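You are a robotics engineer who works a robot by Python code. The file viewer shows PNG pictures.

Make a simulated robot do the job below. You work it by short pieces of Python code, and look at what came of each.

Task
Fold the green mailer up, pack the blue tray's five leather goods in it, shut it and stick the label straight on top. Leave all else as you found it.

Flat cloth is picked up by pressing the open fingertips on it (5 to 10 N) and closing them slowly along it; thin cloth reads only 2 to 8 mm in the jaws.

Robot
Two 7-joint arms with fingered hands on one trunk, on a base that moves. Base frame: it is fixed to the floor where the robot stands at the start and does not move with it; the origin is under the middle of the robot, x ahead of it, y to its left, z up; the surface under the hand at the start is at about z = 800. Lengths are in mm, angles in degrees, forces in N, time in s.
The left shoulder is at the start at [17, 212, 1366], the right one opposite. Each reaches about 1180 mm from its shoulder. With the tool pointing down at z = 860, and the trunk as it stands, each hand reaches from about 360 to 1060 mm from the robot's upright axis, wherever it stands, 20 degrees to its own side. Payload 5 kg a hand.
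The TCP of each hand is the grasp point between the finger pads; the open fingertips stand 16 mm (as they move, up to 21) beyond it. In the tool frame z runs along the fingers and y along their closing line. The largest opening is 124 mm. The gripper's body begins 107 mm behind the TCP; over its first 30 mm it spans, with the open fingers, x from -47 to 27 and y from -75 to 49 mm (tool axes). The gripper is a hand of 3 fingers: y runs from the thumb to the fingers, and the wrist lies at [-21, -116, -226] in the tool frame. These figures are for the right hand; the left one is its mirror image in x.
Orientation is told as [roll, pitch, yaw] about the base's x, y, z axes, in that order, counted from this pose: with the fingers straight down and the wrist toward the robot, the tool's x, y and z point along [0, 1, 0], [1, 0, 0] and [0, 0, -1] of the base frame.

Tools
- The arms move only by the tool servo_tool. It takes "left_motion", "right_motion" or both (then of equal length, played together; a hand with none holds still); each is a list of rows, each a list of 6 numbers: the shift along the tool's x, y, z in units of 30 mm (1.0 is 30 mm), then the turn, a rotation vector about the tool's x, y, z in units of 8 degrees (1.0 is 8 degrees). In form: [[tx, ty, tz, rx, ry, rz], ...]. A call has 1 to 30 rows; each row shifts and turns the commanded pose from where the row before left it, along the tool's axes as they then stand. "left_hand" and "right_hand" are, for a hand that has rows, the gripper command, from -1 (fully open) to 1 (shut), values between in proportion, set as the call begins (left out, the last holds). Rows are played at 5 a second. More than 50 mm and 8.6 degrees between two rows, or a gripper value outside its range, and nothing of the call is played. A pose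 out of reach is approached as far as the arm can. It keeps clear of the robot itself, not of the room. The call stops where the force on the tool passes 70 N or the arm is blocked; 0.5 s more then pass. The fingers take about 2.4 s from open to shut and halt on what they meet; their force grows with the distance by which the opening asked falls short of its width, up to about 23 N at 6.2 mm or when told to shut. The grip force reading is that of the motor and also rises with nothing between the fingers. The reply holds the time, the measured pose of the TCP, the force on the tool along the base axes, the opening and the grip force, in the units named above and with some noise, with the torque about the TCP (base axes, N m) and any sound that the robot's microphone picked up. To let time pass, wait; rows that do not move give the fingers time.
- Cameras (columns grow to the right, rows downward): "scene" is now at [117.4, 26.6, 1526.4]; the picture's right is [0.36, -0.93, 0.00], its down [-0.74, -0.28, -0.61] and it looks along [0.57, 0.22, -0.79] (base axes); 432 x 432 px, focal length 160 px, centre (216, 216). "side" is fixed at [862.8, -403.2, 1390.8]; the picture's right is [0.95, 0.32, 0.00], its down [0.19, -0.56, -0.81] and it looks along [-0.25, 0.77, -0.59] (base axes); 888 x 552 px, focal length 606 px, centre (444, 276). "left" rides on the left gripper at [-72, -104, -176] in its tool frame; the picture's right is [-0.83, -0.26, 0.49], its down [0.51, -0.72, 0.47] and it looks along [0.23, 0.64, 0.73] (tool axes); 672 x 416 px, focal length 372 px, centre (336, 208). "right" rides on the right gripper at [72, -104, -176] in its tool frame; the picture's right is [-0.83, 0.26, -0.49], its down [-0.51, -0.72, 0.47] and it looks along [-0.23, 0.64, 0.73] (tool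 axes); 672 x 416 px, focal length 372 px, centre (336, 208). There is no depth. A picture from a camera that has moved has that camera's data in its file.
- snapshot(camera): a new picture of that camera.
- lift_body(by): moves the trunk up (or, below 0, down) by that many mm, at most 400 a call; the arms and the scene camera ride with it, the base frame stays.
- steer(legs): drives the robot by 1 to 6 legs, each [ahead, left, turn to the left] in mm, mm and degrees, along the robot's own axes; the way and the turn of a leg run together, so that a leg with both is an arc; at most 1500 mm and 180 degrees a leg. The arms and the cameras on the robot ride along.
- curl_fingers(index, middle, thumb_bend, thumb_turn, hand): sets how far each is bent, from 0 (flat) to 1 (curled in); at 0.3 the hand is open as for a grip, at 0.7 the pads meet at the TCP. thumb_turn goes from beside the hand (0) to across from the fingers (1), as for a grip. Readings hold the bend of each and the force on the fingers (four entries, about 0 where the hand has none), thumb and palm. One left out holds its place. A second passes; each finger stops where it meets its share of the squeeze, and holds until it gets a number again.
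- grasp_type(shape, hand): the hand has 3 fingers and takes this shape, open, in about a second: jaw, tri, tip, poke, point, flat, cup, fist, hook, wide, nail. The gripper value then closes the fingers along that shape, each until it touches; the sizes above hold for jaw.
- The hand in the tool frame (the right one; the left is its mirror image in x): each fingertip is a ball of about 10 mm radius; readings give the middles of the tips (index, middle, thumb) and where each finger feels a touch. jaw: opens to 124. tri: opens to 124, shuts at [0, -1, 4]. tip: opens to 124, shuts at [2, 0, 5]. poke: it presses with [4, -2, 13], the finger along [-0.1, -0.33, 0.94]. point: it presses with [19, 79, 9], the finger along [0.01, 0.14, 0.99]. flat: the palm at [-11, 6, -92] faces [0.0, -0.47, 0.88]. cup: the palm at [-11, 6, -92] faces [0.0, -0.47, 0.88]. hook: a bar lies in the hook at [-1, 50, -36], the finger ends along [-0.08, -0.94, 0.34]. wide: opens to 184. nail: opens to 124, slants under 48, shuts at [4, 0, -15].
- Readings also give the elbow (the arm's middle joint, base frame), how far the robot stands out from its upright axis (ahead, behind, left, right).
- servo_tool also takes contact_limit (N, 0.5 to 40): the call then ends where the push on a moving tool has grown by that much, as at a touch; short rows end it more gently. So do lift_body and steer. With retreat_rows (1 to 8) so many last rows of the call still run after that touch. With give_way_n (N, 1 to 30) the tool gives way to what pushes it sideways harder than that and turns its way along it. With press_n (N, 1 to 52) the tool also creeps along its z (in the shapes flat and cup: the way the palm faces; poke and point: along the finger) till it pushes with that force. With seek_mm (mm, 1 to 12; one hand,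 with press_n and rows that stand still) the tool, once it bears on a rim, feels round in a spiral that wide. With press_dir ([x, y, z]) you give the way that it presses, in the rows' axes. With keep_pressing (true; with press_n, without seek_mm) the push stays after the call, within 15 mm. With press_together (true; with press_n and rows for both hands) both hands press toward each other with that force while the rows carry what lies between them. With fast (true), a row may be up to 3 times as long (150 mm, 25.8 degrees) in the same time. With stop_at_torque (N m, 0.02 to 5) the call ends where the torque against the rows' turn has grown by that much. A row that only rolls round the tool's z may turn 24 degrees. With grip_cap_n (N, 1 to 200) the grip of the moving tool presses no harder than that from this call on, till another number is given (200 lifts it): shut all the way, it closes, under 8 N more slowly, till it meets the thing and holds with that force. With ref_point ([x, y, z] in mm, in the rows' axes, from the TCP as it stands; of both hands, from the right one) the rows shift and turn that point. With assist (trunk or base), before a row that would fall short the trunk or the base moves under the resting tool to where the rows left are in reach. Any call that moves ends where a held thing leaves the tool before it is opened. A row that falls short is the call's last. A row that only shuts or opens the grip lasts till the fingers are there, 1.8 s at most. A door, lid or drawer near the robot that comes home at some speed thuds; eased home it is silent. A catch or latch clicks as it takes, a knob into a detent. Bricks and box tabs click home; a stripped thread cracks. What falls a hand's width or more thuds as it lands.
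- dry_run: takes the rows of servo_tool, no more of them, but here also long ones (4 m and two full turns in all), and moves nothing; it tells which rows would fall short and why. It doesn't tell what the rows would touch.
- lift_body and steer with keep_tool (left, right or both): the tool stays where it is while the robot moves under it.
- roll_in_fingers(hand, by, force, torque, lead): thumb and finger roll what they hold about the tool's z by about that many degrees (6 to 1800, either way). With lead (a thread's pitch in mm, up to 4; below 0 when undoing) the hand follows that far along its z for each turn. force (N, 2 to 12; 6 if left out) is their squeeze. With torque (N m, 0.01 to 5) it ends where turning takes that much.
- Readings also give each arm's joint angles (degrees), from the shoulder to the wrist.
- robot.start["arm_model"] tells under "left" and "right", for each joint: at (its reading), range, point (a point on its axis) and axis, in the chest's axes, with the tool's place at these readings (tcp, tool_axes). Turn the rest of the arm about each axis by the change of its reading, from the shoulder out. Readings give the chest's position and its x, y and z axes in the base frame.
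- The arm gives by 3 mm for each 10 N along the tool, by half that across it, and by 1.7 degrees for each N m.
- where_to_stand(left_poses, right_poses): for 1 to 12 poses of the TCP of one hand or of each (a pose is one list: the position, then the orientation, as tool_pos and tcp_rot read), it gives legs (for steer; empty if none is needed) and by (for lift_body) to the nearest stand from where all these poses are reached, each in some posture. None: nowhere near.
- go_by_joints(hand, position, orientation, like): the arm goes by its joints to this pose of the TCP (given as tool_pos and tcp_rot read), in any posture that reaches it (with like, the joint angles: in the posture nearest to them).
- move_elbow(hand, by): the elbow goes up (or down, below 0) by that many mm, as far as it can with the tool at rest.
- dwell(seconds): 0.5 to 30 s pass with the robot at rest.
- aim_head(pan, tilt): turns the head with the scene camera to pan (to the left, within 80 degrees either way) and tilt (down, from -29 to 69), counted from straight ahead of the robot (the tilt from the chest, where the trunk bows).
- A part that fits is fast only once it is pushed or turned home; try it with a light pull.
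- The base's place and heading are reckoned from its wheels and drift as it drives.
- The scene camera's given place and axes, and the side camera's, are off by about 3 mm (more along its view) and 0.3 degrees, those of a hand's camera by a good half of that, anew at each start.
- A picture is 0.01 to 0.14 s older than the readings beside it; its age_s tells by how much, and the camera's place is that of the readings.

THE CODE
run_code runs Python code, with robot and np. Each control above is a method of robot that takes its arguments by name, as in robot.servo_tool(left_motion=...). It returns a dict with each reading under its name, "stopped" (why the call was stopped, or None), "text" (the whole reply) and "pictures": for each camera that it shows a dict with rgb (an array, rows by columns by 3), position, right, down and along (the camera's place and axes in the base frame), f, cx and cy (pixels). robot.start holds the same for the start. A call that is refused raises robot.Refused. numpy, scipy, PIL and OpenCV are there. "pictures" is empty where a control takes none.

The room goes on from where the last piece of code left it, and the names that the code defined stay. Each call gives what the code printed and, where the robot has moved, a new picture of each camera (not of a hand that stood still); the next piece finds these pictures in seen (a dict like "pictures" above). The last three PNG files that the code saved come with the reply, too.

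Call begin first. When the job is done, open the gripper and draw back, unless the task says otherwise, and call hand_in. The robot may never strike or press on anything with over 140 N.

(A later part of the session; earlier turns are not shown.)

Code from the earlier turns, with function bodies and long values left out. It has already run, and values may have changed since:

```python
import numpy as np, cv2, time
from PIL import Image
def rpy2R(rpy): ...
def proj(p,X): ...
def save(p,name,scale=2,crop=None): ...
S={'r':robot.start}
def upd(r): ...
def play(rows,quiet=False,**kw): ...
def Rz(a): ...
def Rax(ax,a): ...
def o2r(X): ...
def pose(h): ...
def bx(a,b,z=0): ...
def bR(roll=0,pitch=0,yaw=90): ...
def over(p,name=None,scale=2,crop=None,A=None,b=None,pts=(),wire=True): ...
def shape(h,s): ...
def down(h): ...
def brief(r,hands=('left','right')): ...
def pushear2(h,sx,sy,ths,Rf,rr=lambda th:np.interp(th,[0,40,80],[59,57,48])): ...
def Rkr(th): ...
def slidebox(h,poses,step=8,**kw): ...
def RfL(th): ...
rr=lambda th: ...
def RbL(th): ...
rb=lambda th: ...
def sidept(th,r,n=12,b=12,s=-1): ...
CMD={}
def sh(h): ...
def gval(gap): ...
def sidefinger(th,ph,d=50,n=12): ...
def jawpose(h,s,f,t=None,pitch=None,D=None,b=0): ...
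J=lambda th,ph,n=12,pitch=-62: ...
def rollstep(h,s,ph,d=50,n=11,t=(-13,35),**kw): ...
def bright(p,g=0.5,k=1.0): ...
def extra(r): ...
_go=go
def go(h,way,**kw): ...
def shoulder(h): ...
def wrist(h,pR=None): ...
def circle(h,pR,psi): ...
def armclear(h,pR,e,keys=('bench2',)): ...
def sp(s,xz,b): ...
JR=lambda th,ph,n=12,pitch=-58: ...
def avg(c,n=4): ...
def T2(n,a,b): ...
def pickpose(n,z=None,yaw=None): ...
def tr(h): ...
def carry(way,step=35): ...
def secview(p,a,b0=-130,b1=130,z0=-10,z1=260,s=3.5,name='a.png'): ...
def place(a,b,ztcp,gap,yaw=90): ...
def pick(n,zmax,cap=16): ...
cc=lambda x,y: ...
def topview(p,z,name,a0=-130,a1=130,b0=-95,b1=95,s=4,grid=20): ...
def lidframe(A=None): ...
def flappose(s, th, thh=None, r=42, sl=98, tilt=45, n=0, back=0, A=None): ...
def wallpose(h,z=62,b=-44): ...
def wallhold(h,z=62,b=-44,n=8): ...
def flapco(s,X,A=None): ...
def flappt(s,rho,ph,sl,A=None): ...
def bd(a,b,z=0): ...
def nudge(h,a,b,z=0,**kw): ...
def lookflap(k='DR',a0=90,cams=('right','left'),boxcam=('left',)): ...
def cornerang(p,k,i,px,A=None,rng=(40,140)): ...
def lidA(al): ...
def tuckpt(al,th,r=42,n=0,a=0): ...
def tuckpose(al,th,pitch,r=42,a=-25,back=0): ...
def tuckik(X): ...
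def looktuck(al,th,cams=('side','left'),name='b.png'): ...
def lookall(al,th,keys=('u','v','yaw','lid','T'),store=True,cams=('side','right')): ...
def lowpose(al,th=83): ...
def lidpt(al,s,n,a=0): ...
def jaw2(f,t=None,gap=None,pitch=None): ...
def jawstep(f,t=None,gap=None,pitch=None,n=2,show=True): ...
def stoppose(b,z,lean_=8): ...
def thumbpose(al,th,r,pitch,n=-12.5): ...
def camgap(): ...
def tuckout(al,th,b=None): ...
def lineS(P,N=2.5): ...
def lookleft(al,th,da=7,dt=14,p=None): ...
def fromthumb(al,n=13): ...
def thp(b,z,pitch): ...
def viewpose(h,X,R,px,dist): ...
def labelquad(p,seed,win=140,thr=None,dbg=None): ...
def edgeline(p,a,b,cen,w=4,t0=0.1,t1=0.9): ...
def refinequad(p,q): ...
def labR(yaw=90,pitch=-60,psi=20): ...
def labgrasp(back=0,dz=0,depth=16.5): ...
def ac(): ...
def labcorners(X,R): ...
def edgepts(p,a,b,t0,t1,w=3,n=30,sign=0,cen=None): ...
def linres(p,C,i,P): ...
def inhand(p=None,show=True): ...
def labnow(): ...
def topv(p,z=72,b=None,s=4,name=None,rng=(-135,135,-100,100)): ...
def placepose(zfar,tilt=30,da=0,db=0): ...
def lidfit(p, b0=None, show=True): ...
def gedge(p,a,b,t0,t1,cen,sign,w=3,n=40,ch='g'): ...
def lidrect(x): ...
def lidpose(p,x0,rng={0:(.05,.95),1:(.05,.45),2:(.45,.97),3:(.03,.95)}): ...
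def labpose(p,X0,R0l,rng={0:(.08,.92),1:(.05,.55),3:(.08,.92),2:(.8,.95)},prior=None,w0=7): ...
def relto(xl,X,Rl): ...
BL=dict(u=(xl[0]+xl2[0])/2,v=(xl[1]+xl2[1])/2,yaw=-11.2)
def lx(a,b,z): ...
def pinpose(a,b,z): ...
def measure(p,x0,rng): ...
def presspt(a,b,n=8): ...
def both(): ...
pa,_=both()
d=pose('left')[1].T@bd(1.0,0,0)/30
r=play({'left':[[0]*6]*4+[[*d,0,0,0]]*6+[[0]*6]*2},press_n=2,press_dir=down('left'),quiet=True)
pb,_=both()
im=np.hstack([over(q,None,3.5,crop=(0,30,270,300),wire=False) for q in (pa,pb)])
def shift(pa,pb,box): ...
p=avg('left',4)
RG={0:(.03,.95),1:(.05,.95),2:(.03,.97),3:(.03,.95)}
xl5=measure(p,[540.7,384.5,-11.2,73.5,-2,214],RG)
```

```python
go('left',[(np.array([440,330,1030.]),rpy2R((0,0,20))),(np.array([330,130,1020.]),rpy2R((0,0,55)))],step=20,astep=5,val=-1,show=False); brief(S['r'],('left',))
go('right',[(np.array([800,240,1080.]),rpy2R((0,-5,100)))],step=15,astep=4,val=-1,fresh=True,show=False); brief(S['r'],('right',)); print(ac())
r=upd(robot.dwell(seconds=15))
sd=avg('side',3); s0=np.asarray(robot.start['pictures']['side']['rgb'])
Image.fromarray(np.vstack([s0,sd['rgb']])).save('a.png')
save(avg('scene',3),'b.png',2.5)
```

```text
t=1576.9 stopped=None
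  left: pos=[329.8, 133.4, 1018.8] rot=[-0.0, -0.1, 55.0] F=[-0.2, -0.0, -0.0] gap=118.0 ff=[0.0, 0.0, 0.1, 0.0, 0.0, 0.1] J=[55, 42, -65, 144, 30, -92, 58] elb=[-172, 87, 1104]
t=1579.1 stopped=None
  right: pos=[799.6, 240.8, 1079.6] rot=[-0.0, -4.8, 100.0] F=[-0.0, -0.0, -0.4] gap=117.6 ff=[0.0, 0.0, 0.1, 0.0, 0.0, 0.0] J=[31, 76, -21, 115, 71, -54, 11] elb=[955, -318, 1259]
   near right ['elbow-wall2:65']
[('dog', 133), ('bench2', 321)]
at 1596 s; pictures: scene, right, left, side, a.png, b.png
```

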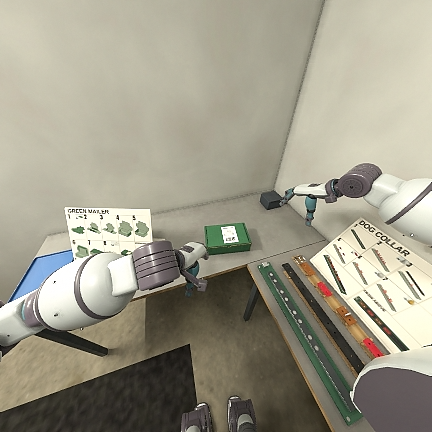

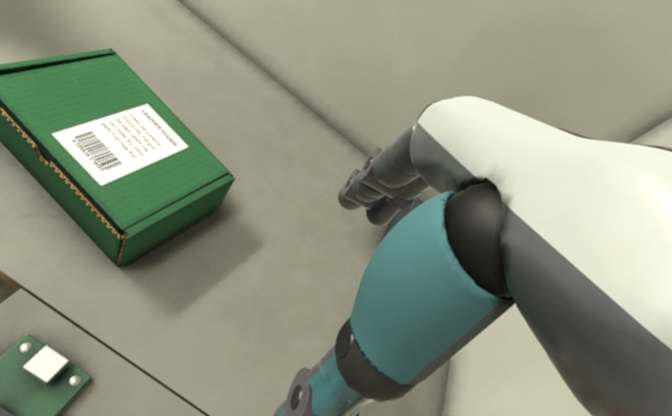

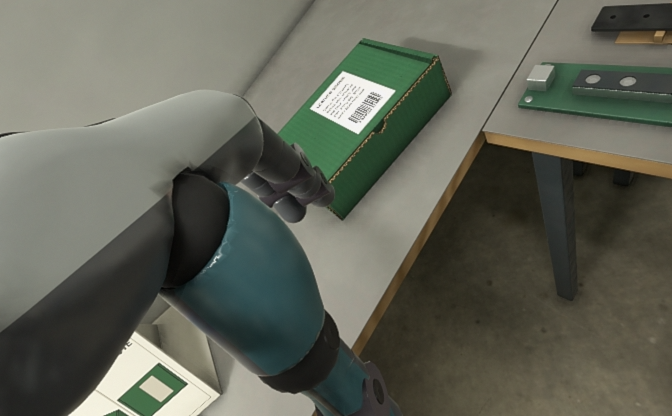

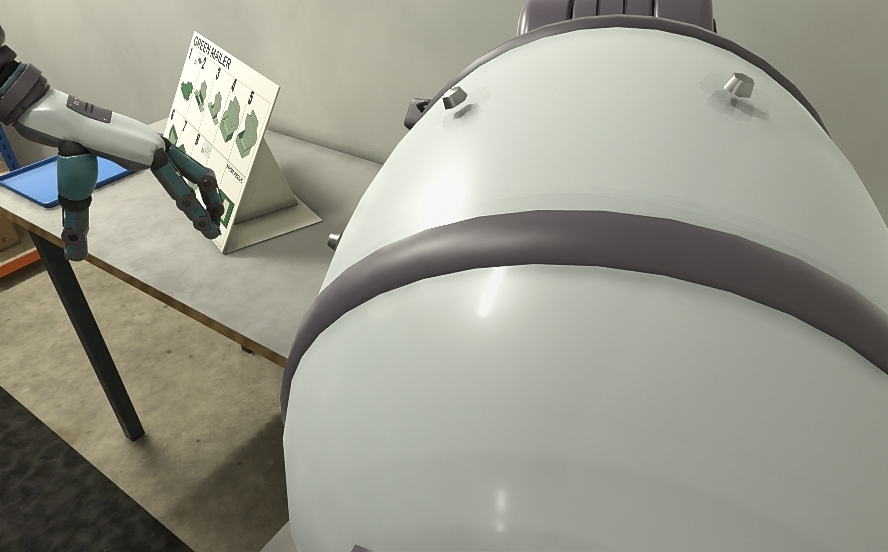

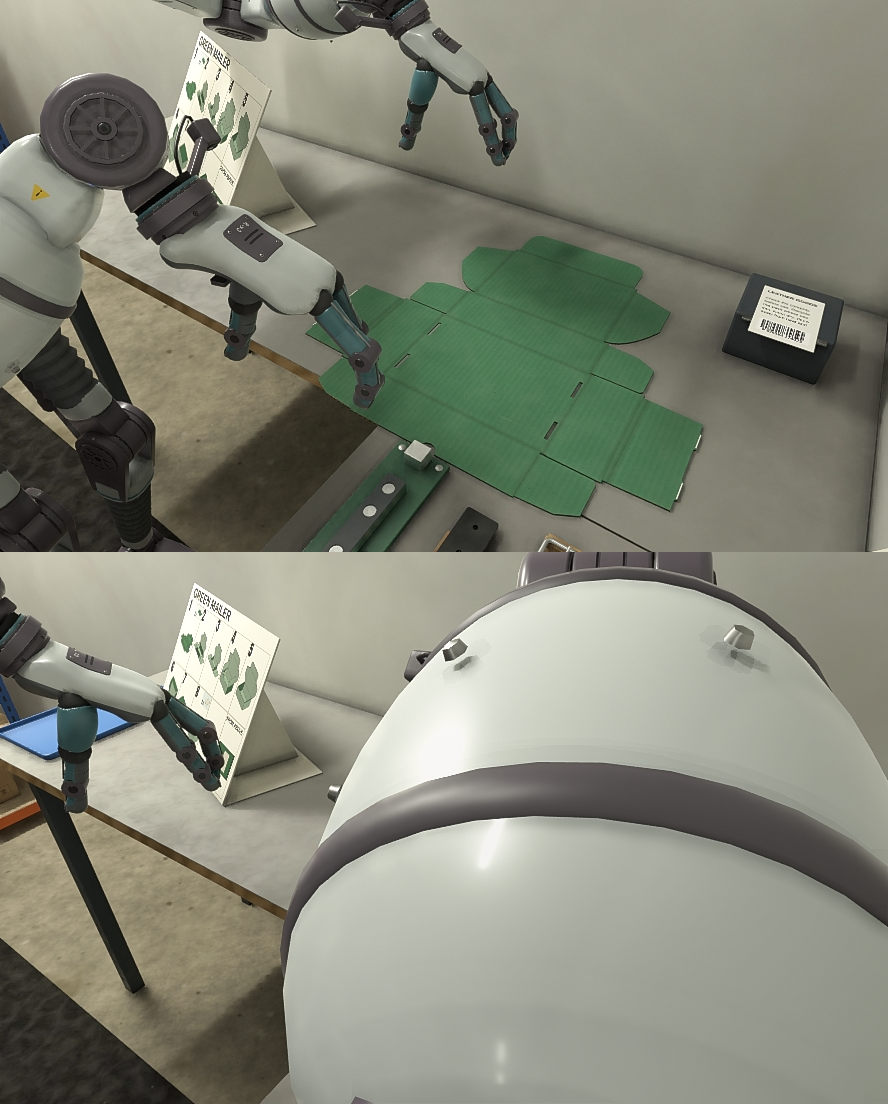

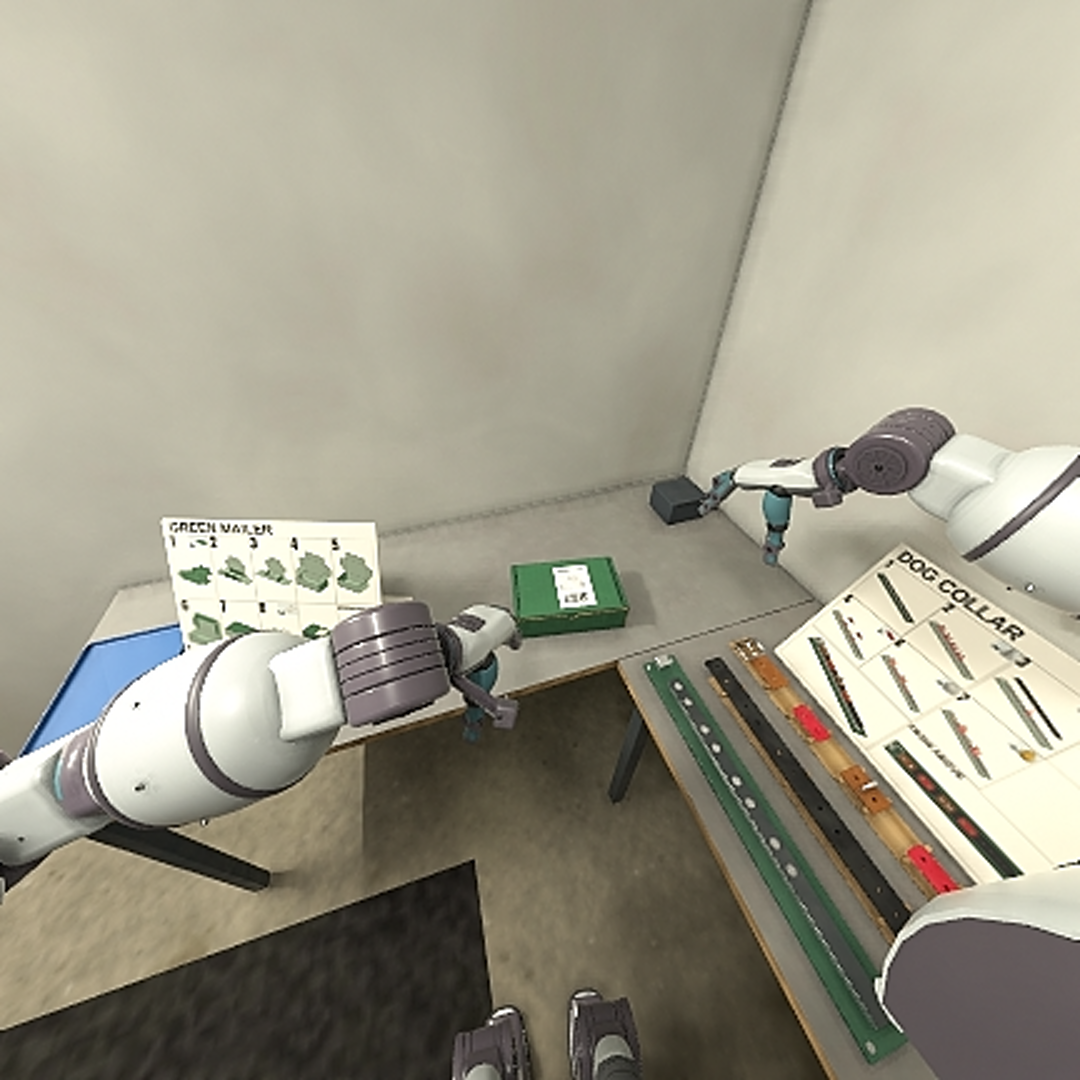

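Request:
hand_in()

```text
Handed in.
```

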